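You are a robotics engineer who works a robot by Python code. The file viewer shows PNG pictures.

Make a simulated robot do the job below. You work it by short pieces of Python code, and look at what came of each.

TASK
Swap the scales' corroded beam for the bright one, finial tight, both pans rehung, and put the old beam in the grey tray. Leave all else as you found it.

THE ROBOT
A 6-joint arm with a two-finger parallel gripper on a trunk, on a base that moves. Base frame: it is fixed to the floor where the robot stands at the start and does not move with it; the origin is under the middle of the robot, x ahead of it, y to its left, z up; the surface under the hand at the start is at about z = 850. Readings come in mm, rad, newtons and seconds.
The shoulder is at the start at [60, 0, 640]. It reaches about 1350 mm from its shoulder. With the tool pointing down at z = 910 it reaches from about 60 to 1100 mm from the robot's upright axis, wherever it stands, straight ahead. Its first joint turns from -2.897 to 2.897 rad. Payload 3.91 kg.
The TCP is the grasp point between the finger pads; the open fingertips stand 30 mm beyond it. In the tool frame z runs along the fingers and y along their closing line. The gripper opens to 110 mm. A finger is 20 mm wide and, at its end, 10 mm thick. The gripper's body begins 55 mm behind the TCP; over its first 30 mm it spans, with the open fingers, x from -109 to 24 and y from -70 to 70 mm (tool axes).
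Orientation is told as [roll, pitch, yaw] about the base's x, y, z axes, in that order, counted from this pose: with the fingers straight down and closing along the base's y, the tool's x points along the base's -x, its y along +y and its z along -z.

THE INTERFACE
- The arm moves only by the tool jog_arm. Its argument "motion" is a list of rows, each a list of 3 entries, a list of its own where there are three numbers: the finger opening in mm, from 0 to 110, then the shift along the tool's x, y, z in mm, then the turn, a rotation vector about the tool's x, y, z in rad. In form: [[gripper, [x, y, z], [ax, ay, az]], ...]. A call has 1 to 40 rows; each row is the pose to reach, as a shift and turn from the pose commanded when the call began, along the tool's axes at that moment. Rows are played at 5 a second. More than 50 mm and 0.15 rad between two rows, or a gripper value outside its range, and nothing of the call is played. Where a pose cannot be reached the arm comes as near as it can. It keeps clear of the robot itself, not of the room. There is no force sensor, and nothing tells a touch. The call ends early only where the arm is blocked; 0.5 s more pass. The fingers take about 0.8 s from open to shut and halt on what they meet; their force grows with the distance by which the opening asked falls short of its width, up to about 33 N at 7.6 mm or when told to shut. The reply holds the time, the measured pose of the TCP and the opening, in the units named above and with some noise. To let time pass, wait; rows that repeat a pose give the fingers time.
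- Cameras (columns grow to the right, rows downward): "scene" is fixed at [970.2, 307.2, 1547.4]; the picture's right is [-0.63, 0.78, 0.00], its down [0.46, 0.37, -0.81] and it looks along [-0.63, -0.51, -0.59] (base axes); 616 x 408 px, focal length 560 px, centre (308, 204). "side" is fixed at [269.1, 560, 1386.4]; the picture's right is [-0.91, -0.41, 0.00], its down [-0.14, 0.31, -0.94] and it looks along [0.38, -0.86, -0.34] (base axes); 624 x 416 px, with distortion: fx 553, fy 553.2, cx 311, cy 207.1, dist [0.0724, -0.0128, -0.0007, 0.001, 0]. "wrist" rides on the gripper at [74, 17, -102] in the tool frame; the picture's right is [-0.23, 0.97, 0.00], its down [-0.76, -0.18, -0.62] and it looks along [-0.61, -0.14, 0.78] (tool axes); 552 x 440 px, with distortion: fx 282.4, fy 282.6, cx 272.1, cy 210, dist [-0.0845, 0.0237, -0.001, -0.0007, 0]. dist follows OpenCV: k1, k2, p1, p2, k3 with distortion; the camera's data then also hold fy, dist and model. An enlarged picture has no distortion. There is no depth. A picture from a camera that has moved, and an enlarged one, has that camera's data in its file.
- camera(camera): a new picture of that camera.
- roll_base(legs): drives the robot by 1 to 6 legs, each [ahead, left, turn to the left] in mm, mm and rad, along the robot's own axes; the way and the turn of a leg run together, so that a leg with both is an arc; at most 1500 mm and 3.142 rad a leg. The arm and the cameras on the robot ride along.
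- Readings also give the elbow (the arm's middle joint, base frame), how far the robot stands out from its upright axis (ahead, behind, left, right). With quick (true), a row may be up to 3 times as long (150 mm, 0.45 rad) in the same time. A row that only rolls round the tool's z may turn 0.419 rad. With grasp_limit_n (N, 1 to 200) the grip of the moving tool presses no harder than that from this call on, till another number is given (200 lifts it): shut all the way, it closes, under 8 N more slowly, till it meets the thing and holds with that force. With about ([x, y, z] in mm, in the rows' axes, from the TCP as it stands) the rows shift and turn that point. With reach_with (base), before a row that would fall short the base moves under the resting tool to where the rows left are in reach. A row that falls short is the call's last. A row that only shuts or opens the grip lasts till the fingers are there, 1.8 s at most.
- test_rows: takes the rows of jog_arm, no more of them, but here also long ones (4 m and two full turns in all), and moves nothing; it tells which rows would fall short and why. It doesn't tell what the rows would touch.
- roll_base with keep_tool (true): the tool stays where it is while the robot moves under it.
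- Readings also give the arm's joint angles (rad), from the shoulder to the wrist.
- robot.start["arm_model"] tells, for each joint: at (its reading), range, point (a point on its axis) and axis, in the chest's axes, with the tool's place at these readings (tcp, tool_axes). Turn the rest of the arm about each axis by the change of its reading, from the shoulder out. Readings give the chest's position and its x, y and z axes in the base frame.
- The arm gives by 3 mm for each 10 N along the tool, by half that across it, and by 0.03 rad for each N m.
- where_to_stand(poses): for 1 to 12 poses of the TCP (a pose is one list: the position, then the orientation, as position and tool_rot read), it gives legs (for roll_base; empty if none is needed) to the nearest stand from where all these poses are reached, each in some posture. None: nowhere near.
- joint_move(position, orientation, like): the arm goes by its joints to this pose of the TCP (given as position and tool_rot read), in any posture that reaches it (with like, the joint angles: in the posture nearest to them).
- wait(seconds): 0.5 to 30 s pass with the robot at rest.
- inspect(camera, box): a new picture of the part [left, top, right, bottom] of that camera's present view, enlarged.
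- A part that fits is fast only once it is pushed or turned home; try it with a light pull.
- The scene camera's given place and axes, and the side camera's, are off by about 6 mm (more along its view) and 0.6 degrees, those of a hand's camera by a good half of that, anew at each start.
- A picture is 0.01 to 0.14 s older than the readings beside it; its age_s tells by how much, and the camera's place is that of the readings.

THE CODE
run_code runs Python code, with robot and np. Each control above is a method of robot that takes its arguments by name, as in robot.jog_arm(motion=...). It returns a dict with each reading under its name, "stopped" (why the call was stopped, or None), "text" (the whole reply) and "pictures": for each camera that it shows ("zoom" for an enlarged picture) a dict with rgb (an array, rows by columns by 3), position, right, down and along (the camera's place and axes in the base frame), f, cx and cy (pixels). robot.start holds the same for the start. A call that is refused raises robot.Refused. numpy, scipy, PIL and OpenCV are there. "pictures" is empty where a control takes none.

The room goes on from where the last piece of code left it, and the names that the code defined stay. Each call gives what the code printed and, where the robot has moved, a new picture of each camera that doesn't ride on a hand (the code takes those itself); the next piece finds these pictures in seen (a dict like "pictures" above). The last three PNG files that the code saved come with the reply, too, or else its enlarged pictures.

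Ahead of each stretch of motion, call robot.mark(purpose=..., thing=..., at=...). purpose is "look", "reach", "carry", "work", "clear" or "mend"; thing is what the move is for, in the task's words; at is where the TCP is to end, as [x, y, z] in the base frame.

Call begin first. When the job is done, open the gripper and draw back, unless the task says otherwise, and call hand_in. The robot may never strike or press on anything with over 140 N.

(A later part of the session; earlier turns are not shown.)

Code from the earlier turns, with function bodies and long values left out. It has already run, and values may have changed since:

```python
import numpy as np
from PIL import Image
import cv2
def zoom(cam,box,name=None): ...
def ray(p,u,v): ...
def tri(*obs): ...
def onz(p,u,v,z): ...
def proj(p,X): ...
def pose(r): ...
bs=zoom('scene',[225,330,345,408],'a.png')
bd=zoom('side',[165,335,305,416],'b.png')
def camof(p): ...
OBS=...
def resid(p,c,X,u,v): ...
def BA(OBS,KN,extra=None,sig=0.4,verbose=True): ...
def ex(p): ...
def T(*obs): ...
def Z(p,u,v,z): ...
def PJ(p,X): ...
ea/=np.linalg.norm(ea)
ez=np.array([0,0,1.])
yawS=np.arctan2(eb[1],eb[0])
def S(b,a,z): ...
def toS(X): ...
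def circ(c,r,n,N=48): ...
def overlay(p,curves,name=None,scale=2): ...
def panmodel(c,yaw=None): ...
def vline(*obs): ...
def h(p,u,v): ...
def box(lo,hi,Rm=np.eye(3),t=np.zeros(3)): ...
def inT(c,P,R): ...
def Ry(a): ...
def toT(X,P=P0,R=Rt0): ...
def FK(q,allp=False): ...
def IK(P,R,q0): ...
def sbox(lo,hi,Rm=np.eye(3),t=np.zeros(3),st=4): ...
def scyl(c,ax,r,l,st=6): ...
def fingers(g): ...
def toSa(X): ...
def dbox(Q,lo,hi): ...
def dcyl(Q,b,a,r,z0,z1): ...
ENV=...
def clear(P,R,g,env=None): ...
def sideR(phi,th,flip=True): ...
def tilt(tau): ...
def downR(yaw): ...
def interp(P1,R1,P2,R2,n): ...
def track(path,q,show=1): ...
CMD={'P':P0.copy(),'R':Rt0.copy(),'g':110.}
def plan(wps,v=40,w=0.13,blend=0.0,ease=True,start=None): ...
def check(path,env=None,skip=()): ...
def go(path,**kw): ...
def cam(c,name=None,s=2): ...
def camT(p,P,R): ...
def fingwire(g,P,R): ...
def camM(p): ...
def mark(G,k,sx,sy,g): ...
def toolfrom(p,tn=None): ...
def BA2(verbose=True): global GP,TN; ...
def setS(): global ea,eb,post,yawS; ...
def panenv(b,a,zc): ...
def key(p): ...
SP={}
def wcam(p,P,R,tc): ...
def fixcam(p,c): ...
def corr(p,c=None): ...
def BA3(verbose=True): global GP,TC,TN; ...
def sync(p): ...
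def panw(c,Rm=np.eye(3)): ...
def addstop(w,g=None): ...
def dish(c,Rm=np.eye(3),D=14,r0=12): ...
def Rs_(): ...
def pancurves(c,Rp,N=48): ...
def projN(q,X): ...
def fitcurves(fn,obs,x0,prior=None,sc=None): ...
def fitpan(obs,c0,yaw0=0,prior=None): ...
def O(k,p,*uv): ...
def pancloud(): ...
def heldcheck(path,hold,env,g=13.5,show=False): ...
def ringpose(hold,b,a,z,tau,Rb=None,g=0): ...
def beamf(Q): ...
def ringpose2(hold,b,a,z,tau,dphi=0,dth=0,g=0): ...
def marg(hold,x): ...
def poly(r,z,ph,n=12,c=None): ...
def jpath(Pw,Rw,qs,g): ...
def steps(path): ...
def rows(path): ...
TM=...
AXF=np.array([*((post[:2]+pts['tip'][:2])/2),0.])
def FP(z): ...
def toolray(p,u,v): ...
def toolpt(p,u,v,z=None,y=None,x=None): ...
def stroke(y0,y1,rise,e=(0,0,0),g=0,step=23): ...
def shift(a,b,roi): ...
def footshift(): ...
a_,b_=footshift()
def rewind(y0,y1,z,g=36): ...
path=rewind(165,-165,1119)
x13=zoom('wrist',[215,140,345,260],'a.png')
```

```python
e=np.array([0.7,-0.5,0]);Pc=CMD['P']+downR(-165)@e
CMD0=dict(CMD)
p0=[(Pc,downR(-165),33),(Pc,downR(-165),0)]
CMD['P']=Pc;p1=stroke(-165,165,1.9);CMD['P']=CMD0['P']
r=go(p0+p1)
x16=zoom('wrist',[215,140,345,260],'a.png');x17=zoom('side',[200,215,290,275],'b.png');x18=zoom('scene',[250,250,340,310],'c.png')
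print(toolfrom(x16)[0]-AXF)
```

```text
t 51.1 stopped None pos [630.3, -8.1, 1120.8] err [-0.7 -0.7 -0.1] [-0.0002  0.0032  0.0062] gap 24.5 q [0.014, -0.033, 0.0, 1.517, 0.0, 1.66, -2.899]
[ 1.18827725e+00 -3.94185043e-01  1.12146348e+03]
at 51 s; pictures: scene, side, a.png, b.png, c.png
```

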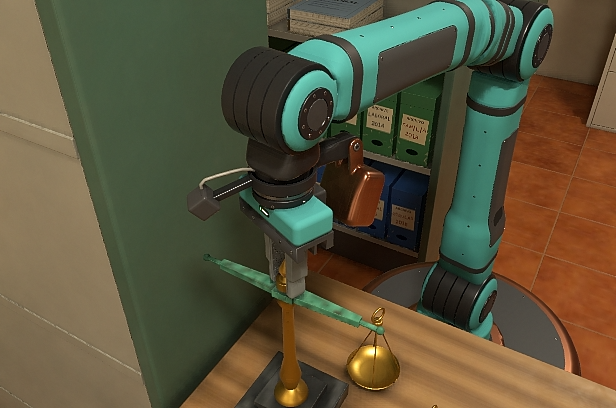

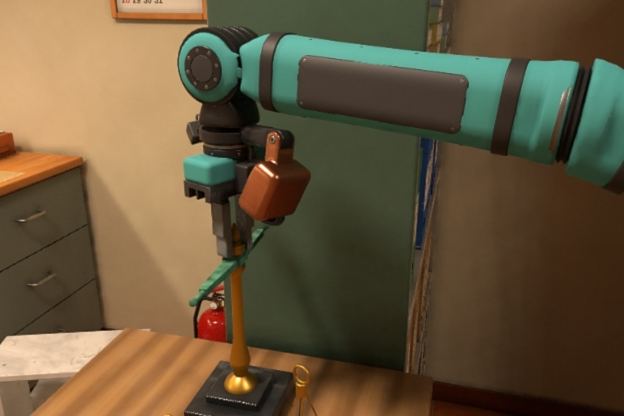

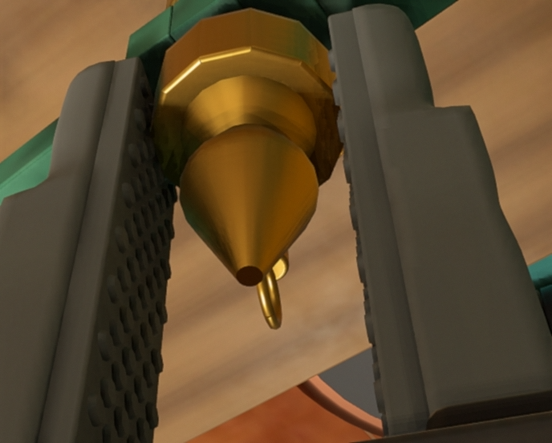

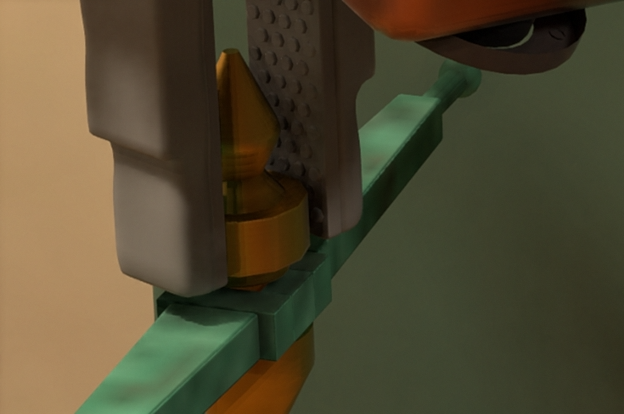

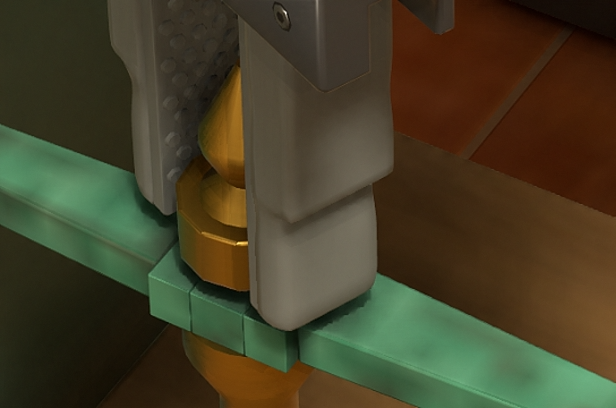

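```python
AXC=np.array([CMD['P'][0]-0.3,CMD['P'][1],0])   # commanded place that centres the hand
def rewind(y0,y1,z,g=34):
    P=CMD['P'].copy();T_=AXC+ez*z;n=int(np.ceil(abs(y1-y0)/23.5+1));wt=np.ones(n);wt[0]=0.55;wt[-1]=0.45;ts=np.cumsum(wt)/wt.sum()
    return [(P,downR(y0),g)]+[(P+(T_-P)*t,downR(y0+(y1-y0)*t),g) for t in ts]
def regrip_stroke(y_from,y0,y1,z,rise):
    p0=rewind(y_from,y0,z);Pc=p0[-1][0];p0+=[(Pc,downR(y0),0)]
    keep=CMD['P'];CMD['P']=Pc;p1=stroke(y0,y1,rise);CMD['P']=keep
    return p0+p1
def finview():
    a=zoom('wrist',[215,140,345,260],'a.png');b=zoom('side',[200,215,290,275],'b.png');c=zoom('scene',[250,250,340,310],'c.png');return a,b,c
path=regrip_stroke(165,-165,165,1120.0,2.1);print(len(path))
r=go(path)
fv3=finview()
```

```text
34
t 59.3 stopped None pos [630.2, -6.5, 1121.9] err [-0.5  0.9 -0.2] [-0.0005 -0.0019  0.0052] gap 24.5 q [0.012, -0.037, 0.0, 1.517, -0.002, 1.656, -2.897]
at 59 s; pictures: scene, side, a.png, b.png, c.png
```

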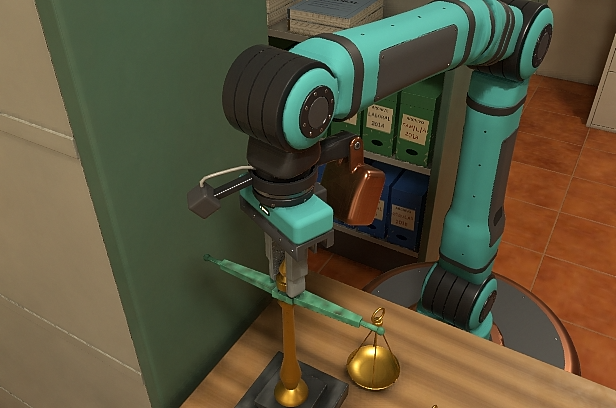

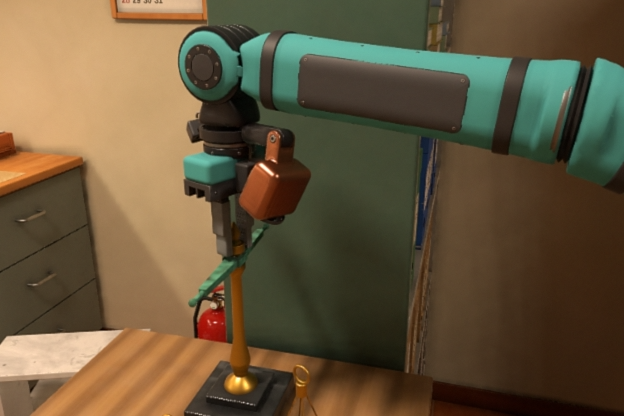

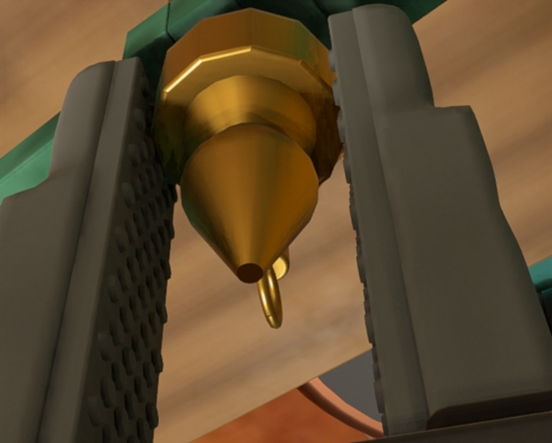

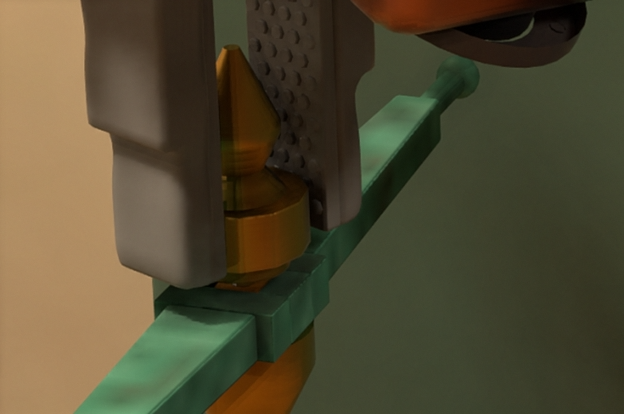

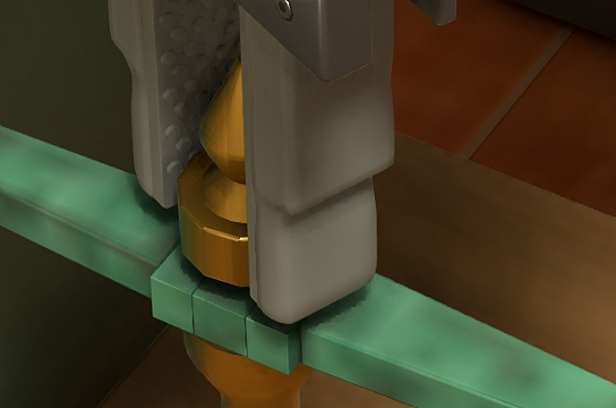

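```python
AXC=AXC+[0,-0.4,0]
path=regrip_stroke(165,-165,165,1120.9,2.3)
r=go(path)
fv4=finview()
```

```text
t 67.5 stopped None pos [630.0, -6.6, 1122.3] err [-0.7  1.2 -0.9] [ 0.0019 -0.0005  0.0062] gap 24.5 q [0.016, -0.037, 0.0, 1.517, 0.002, 1.658, -2.901]
at 68 s; pictures: scene, side, a.png, b.png, c.png
```

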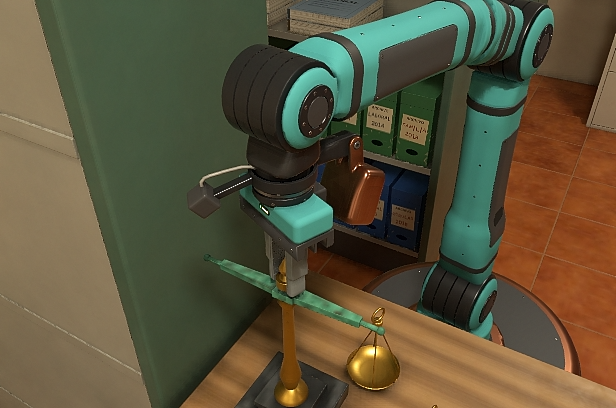

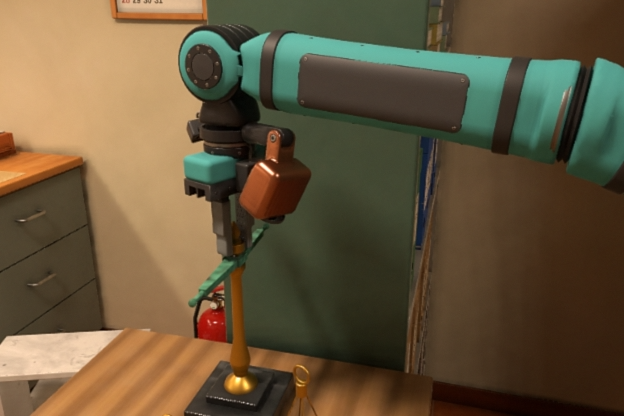

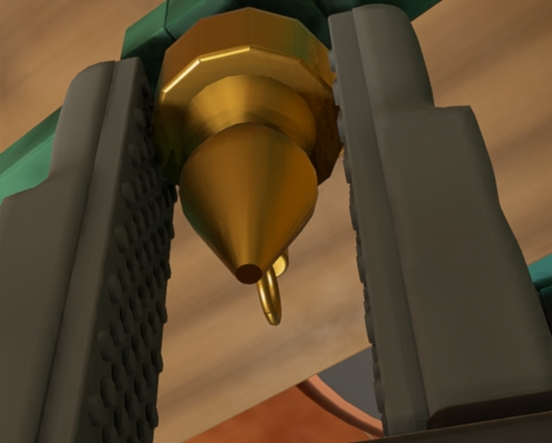

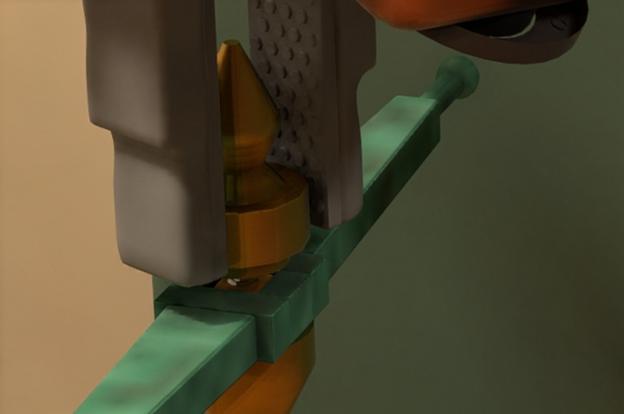

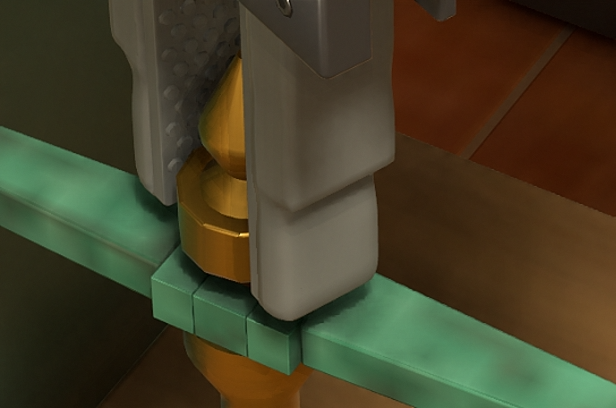

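```python
path=regrip_stroke(165,-165,165,1121.8,2.8)
r=go(path)
fv5=finview()
```

```text
t 75.7 stopped None pos [628.6, -7.4, 1123.9] err [-2.1  0.4 -0.7] [0.0015 0.0017 0.0052] gap 24.5 q [0.014, -0.033, 0.0, 1.51, 0.002, 1.665, -2.899]
at 76 s; pictures: scene, side, a.png, b.png, c.png
```

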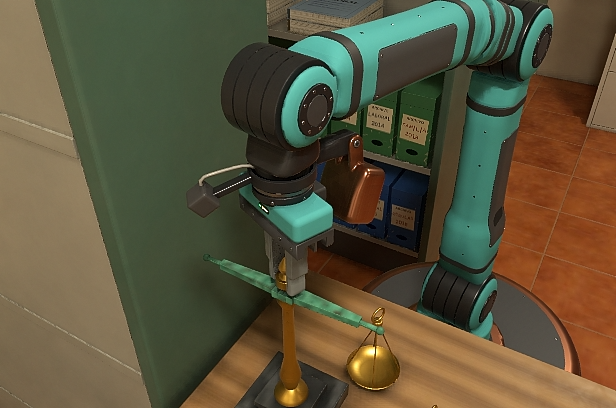

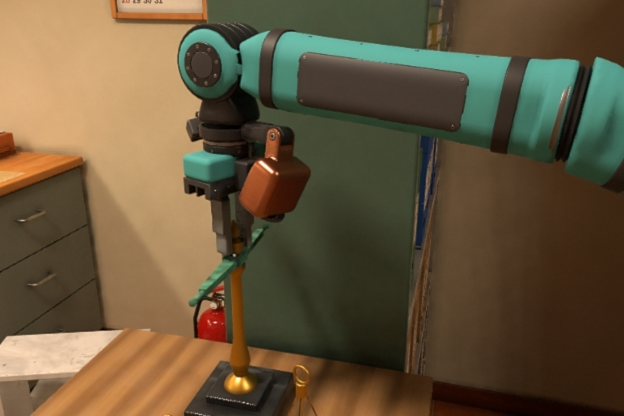

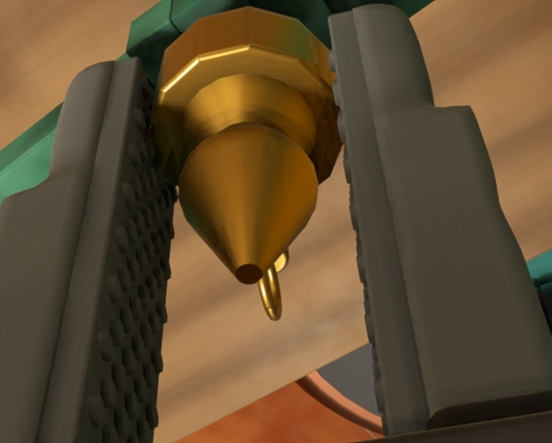

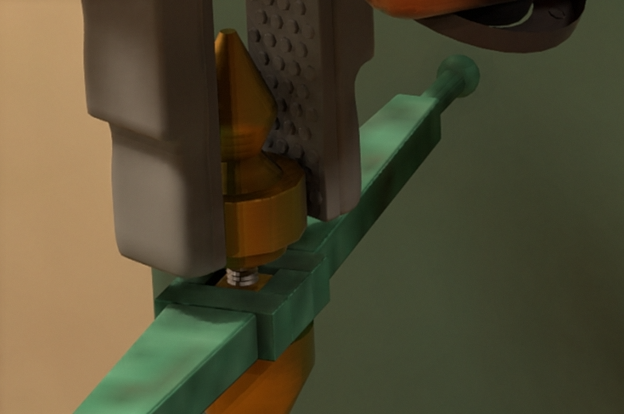

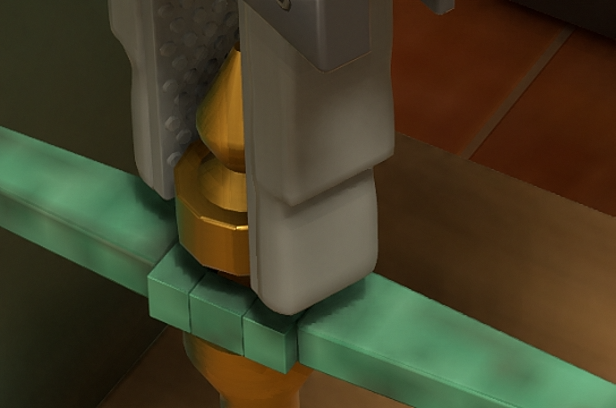

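```python
robot.mark(purpose='carry',thing='finial',at=(CMD['P']+ez*8).round(0).tolist())
r=go(plan([(CMD['P']+ez*8,CMD['R'],0)],v=3))
fv6=finview()
```

```text
t 77.1 stopped None pos [628.7, -6.3, 1133.6] err [-2.   1.5  1. ] [ 0.0019 -0.0046  0.0022] gap 24.5 q [0.012, -0.033, 0.0, 1.492, 0.002, 1.677, -2.892]
at 77 s; pictures: scene, side, a.png, b.png, c.png
```

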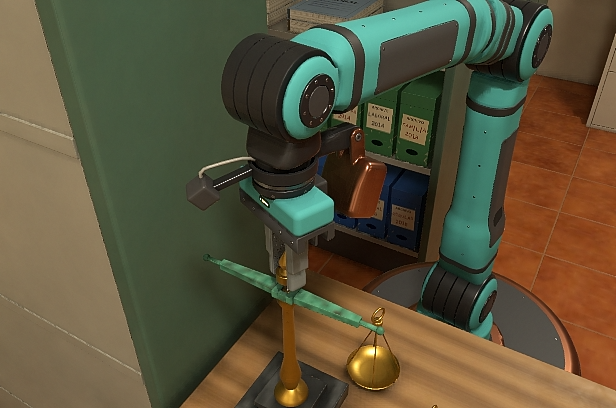

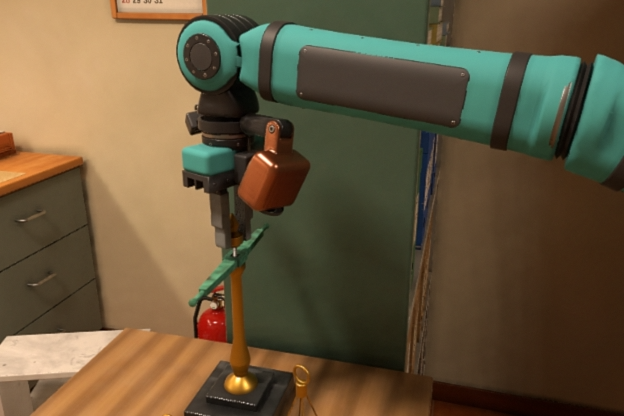

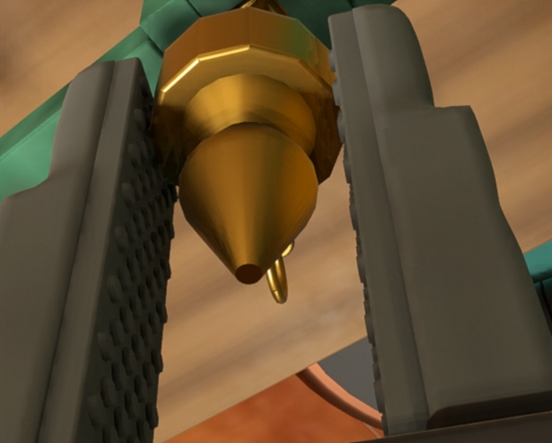

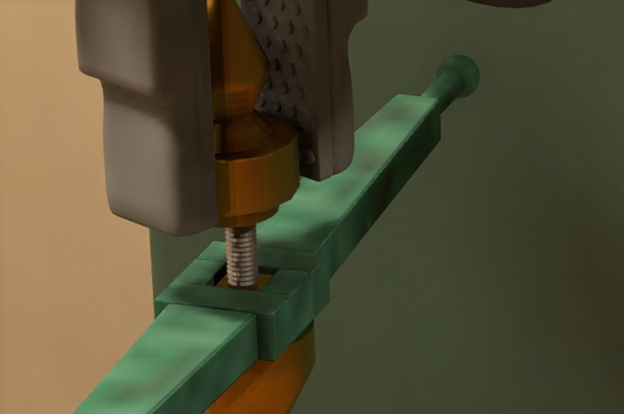

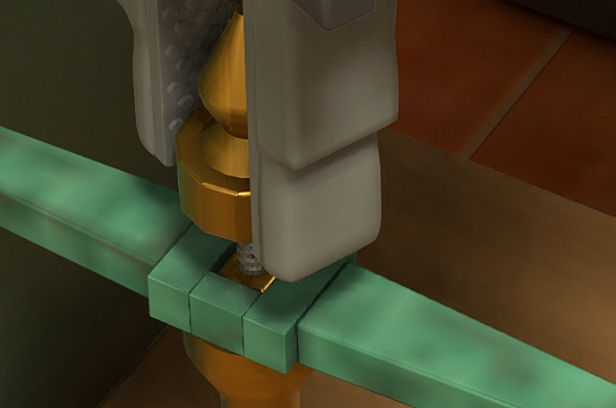

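```python
r=go(plan([(CMD['P']+ez*16,CMD['R'],0)],v=7))
a=zoom('side',[195,195,305,275],'a.png');c=zoom('scene',[245,235,345,310],'b.png');fv7=(a,c)
```

```text
t 78.5 stopped None pos [628.8, -9.2, 1151.1] err [-1.9 -1.4  2.5] [ 0.0019 -0.0046  0.0002] gap 24.5 q [0.016, -0.028, 0.0, 1.456, 0.002, 1.709, -2.897]
at 78 s; pictures: scene, side, a.png, b.png
```

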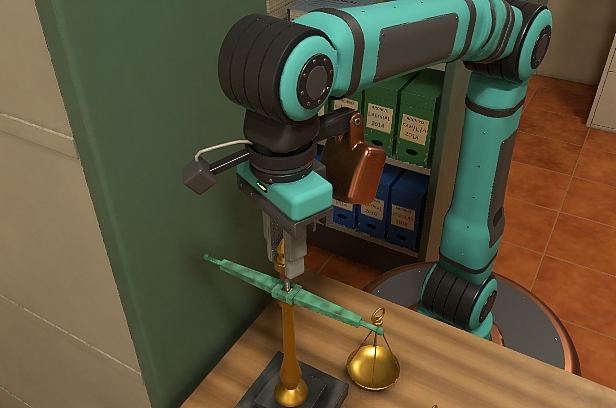

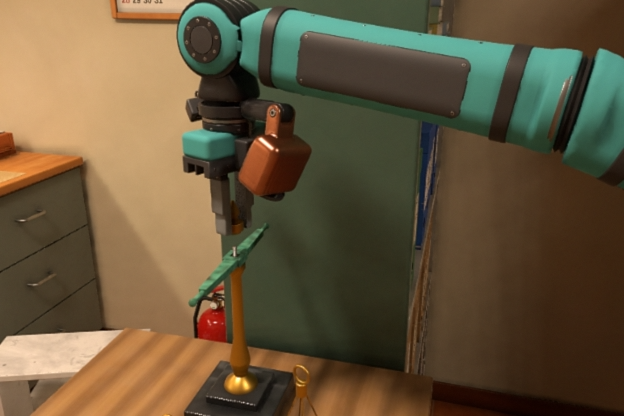

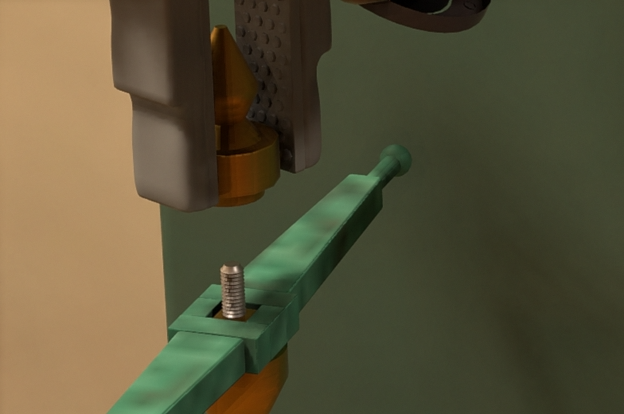

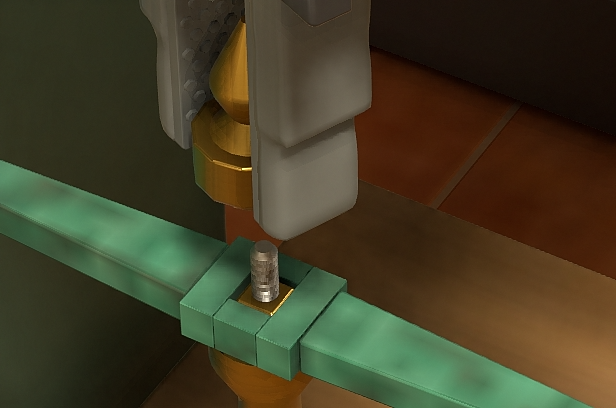

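```python
ENV['post']=lambda Q:np.minimum.reduce([dcyl(Q,0,0,13,1060,1085),dcyl(Q,0,0,3,1080,1097),dcyl(Q,0,0,9.5,880,1060),dcyl(Q,0,0,15,880,960),dbox(Q,(-58,-58,850),(58,58,875)),dbox(Q,(-36,-36,850),(36,36,888))])
spotF=(-135,-35)
Ry165=downR(165)
path=plan([(S(-125,-28,1135),Ry165,0),(S(*spotF,1060),Ry165,0),(S(*spotF,905),Ry165,0)],v=40,blend=1.0,ease=True)
path+=[(S(*spotF,896),Ry165,0),(S(*spotF,890),Ry165,0)]
check([(P,R,25) for P,R,g in path]);print(steps(path))
robot.mark(purpose='carry',thing='finial',at=S(*spotF,885).round(0).tolist())
r=go(path)
y1=zoom('wrist',[215,120,345,260],'a.png');y2=zoom('scene',[290,270,390,350],'b.png');y3=zoom('side',[290,340,400,416],'c.png')
print(toolfrom(y1)[0]-CMD['P'])
```

```text
rows 13 joint margin -0.02 max dq 0.07 q end [ 0.14 -0.22  0.    2.12  0.    1.24 -3.02] clear [('fing-table', 9.8), ('fing-post', 19.7), ('fing-beam', 31.9), ('cam-beam', 42.5), ('rail-panF', 45.4)]
(np.float64(36.01034227777336), 1.9248589977764977e-18)
t 81.6 stopped None pos [501.3, -62.2, 890.4] err [-0.9  0.6  0.4] [-0.0063 -0.0004 -0.0088] gap 24.5 q [0.138, -0.23, 0.0, 2.126, -0.009, 1.244, -3.007]
[-0.70679427 -0.1918763   0.5851244 ]
at 82 s; pictures: scene, side, a.png, b.png, c.png
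```

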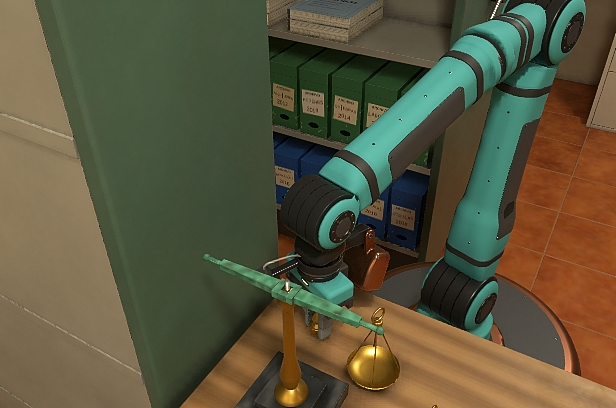

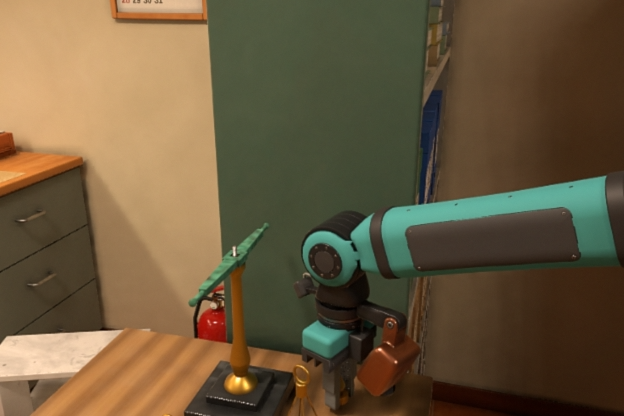

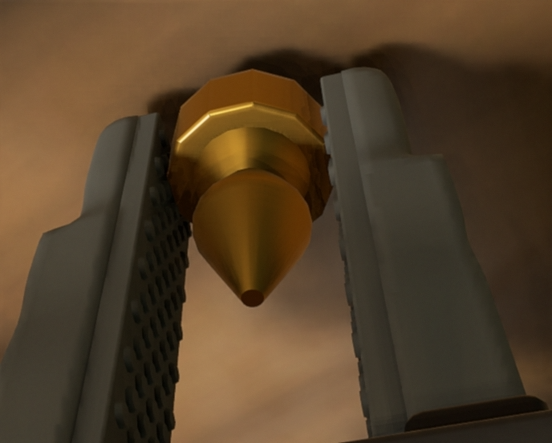

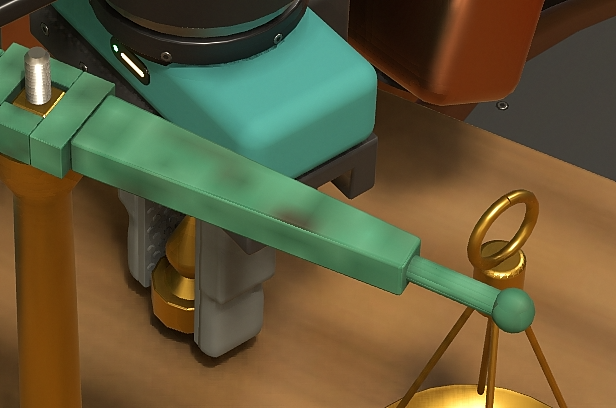

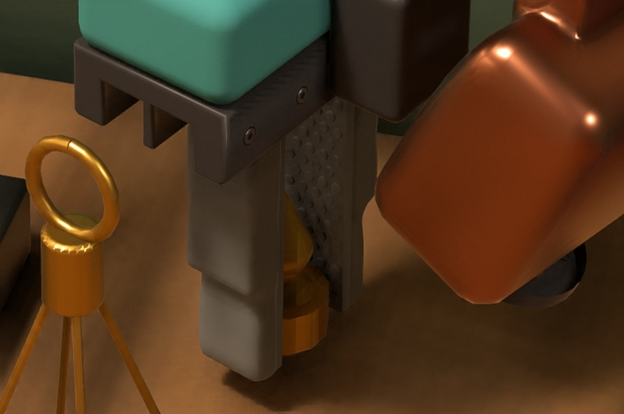

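```python
R160=downR(160)
r=go([(S(*spotF,887.2),downR(162.5),0),(S(*spotF,885),R160,0),(S(*spotF,884.0),R160,0),(S(*spotF,884.0),R160,0),(S(*spotF,884.0),R160,38)])
y4=zoom('wrist',[215,120,345,260],'a.png');y5=zoom('scene',[290,270,390,350],'b.png');y6=zoom('side',[290,340,400,416],'c.png')
print(toolfrom(y4)[0]-CMD['P'])
```

```text
t 82.9 stopped None pos [501.5, -62.9, 883.3] err [-0.7 -0.1 -0.7] [-0.0048 -0.0015  0.0025] gap 37.6 q [0.141, -0.225, 0.0, 2.135, -0.003, 1.23, -2.936]
[ 0.33423606 -1.31282478  1.24655721]
at 83 s; pictures: scene, side, a.png, b.png, c.png
```

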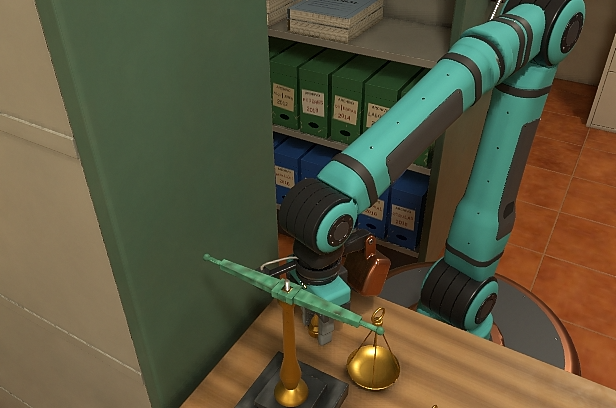

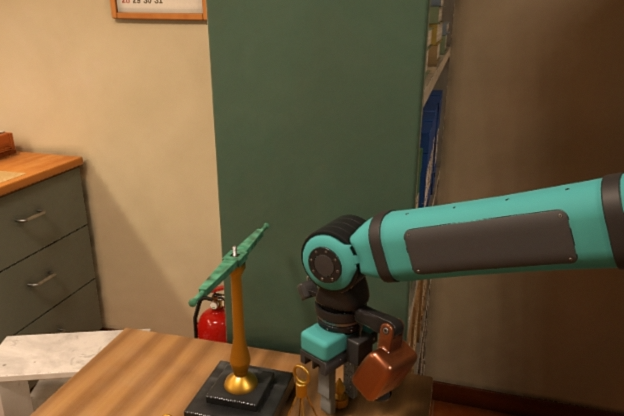

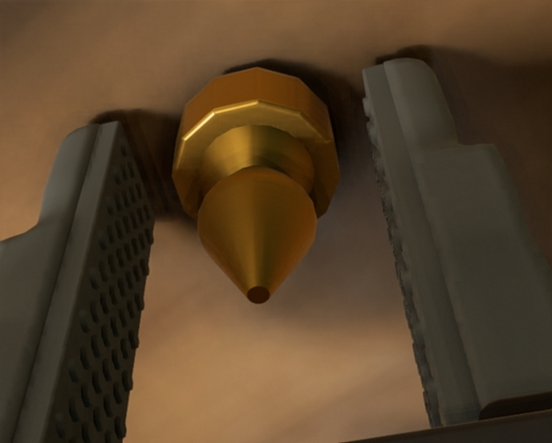

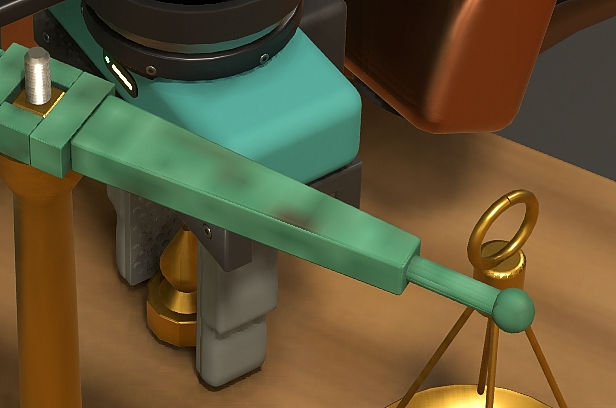

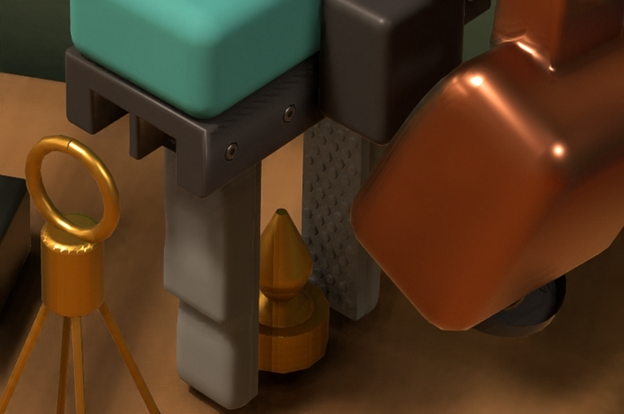

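```python
YB=90+np.degrees(yawS);RB=downR(YB)
robot.mark(purpose='reach',thing='corroded beam',at=FP(1106.5).round(0).tolist())
CMD['P']=CMD['P']+[-0.4,-0.2,0.3]
path=plan([(S(*spotF,975),R160,38),(S(-125,-28,1110),downR(130),40),(S(-60,-12,1150),downR(106),40),(FP(1148),RB,40),(FP(1118),RB,40),(FP(1107),RB,40)],v=36,blend=0.7)
check(path);print(steps(path))
r=go(path)
w12=cam('wrist','w.png');y7=zoom('wrist',[215,110,345,230],'a.png');y8=zoom('scene',[245,245,345,315],'b.png')
print(toolfrom(w12)[0]-CMD['P'])
```

```text
rows 14 joint margin 0.07 max dq 0.15 q end [ 0.01 -0.03  0.    1.54  0.    1.63 -1.73] clear [('fing-post', 7.0), ('fing-beam', 9.4), ('fing-table', 23.3), ('cam-wall', 27.3), ('fing-panF', 44.1)]
(np.float64(34.91464238761024), 0.1260806530663702)
t 86.2 stopped None pos [632.3, -7.7, 1105.8] err [ 1.8  0.4 -1.2] [0.0017 0.0023 0.0031] gap 39.7 q [0.012, -0.037, 0.0, 1.546, 0.002, 1.63, -1.737]
[ 0.6109511   2.39353272 -1.23213832]
at 86 s; pictures: scene, side, w.png, a.png, b.png
```

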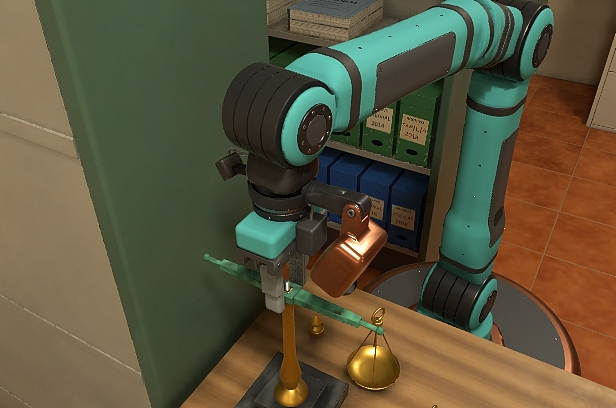

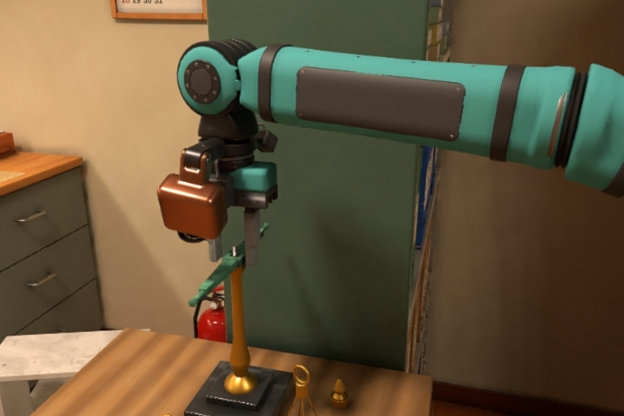

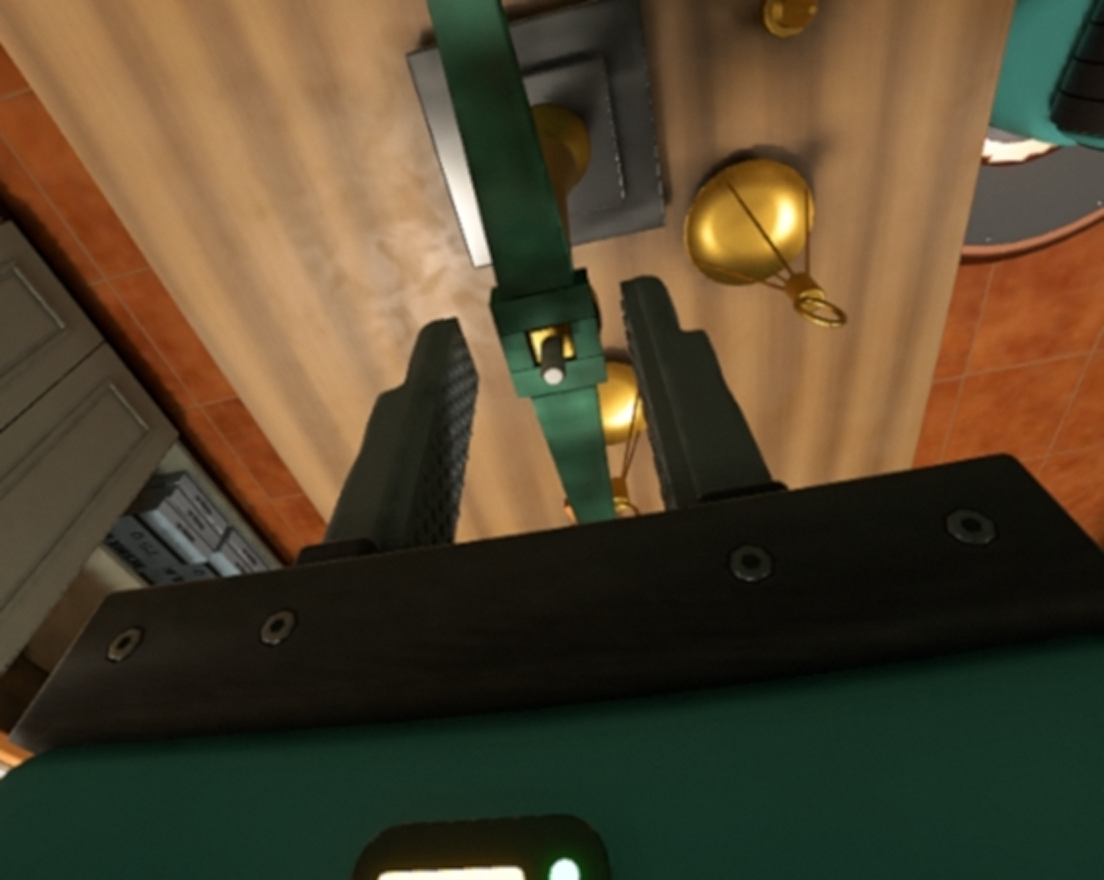

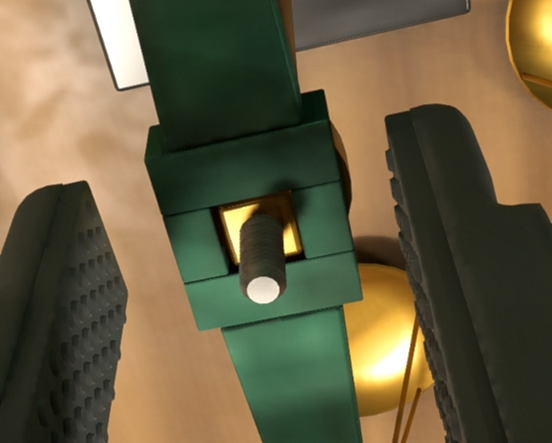

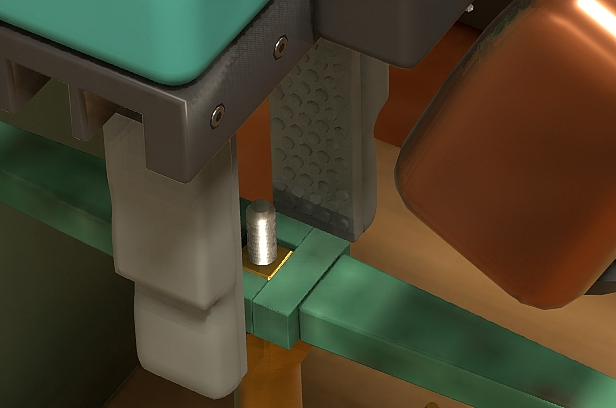

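```python
i12=addstop(w12,40.)
y9=zoom('side',[200,215,290,275],'a.png');y10=zoom('wrist',[240,135,315,205],'b.png')
OBS['stud']=[(y7,263,289),(y8,261,206),(fv7[1],264,248),(fv7[0],232,267)]
TM+=[(i12,'r2',-1,-1,y8,218,116),(i12,'r1',-1,-1,y8,281,47)]
OBS['lo_fp'].append(h(w12,474,266));OBS['lo_nm'].append(h(w12,640,0)) if False else None
pts=BA3(False);setS();print('stud',toS(pts['stud']),pts['stud'],'true-cmd',SP[key(w12)][0]-CMD['P'])
Pt,Rt=SP[key(w12)]
for n,(u,v) in dict(h1=(145,161),h2=(329,118),h3=(362,300),h4=(198,330),i1=(210,207),i2=(294,189),i3=(305,259),i4=(227,275)).items(): print(n,toS(Z(y7,u,v,1084.3)))
for n,(u,v) in dict(t1=(220,209),t2=(289,193),t3=(301,252)).items(): print(n,toS(Z(y7,u,v,1082.8)))
print('tenon corner',toS(T((y7,301,252),(y8,293,250))[0]),'stud in tool',Rt.T@(pts['stud']-Pt))
```

```text
post [ 630.4   -8.1 1079.9] yaw 8.54
stud [-2.0000e-01  3.0000e-01  1.0971e+03] [ 630.16711251   -7.78879814 1097.10810695] true-cmd [ 1.4358634   0.9447027  -0.92900754]
h1 [  11.8  -13.6 1084.3]
h2 [ -12.1  -14.1 1084.3]
h3 [ -11.8   13.8 1084.3]
h4 [  11.8   13.7 1084.3]
i1 [   5.3   -5.3 1084.3]
i2 [  -5.9   -5.4 1084.3]
i3 [  -5.3    5.4 1084.3]
i4 [   5.6    5.5 1084.3]
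t1 [   4.3   -3.9 1082.8]
t2 [  -5.    -4.2 1082.8]
t3 [  -4.9    5.  1082.8]
tenon corner [  -4.8    4.5 1083.5] stud in tool [0.37337855 1.7919188  8.96543569]
at 86 s; pictures: a.png, b.png
```

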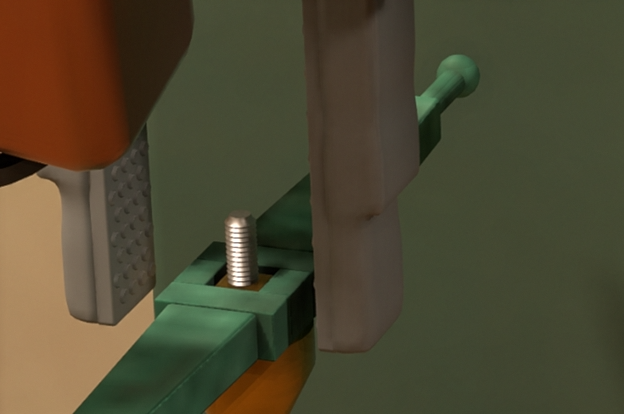

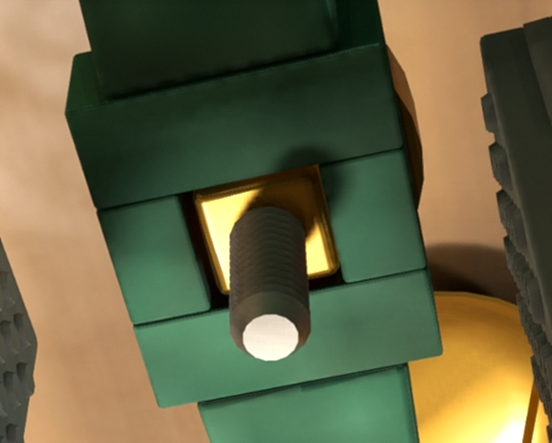

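```python
Pg=CMD['P']+RB@np.array([0.2,1.4,0])+ez*0.3
r=go([(Pg,RB,30),(Pg,RB,0)],grasp_limit_n=200)
y11=zoom('wrist',[240,135,315,205],'a.png')
robot.mark(purpose='carry',thing='corroded beam',at=S(190,520,890).round(0).tolist())
CMD['P']=CMD['P']+[0.7,0.4,-0.4];Pg=CMD['P'].copy()
p1=[(Pg+ez*d,RB,0) for d in (2,6,12,20,30)]
p2=plan([(Pg+ez*40+ea*15,RB,0),(S(60,200,1145),RB,0),(S(150,440,1110),RB,0)],v=42,blend=0.8,start=p1[-1])
check([(P,R,24) for P,R,g in p1+p2],{k:v for k,v in ENV.items() if k!='beam'});print(steps(p1+p2))
r=go(p1+p2)
w13=cam('wrist','w.png');y12=zoom('wrist',[240,135,315,205],'b.png')
```

```text
t 86.9 stopped None pos [629.8, -7.5, 1106.2] err [ 0.7  1.  -1.1] [ 0.0015  0.0033 -0.0049] gap 23.8 q [0.014, -0.038, 0.0, 1.548, 0.002, 1.632, -1.731]
rows 18 joint margin 0.26 max dq 0.07 q end [-0.6   0.38  0.    1.01  0.    1.75 -1.12] clear [('fing-post', -1.6), ('cam-wall', 53.4), ('rail-post', 66.9), ('copper-post', 70.3), ('wrist-wall', 81.7)]
(np.float64(39.28054749536145), 3.9466802445911025e-16)
t 91.8 stopped None pos [713.7, 449.9, 1113.3] err [0.3 0.6 3.3] [ 0.0006  0.0031 -0.0049] gap 23.8 q [-0.602, 0.372, 0.0, 1.011, 0.002, 1.756, -1.114]
at 92 s; pictures: scene, side, a.png, w.png, b.png
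```

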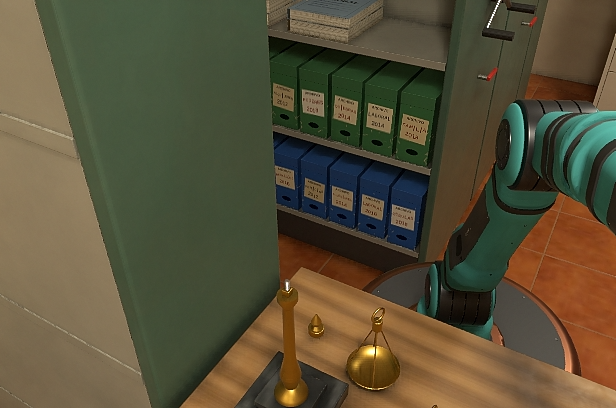

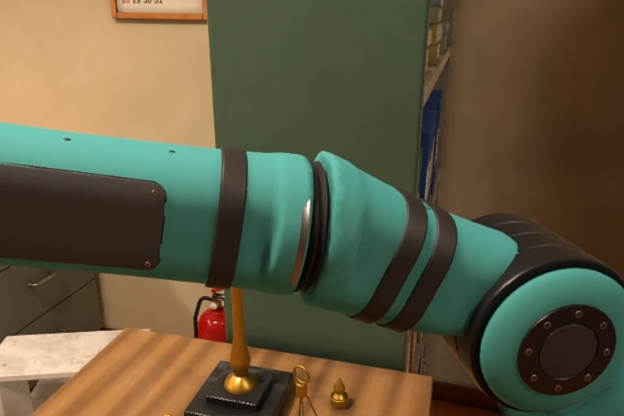

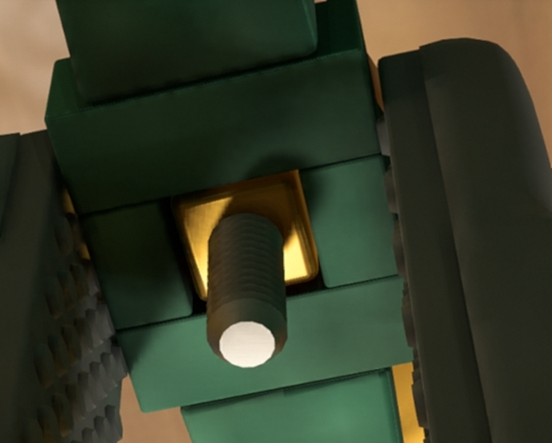

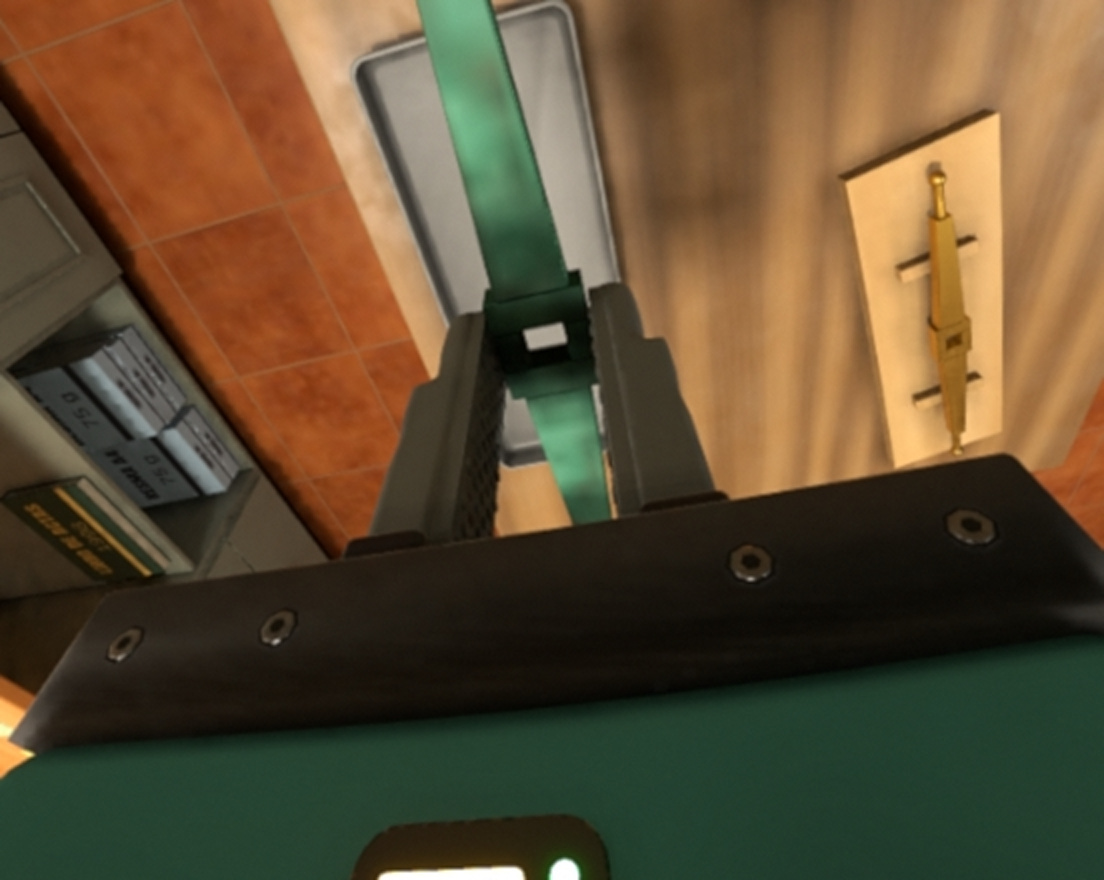

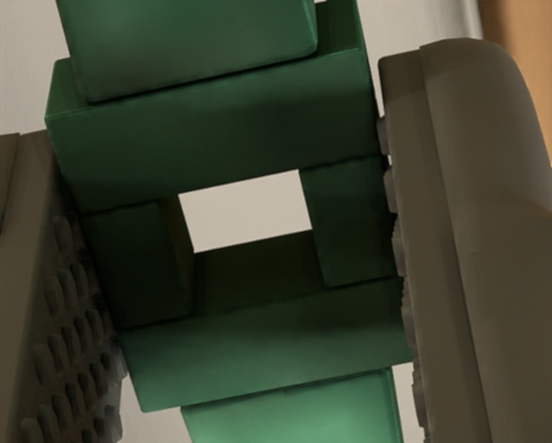

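```python
i13=addstop(w13,24.)
k1=zoom('wrist',[160,0,330,140]);k2=zoom('wrist',[205,130,335,250]);k3=zoom('wrist',[410,45,520,240])
overlay(k1,[],'a.png');overlay(k2,[],'b.png');overlay(k3,[],'c.png');
```

```text
at 92 s; pictures: a.png, b.png, c.png
```

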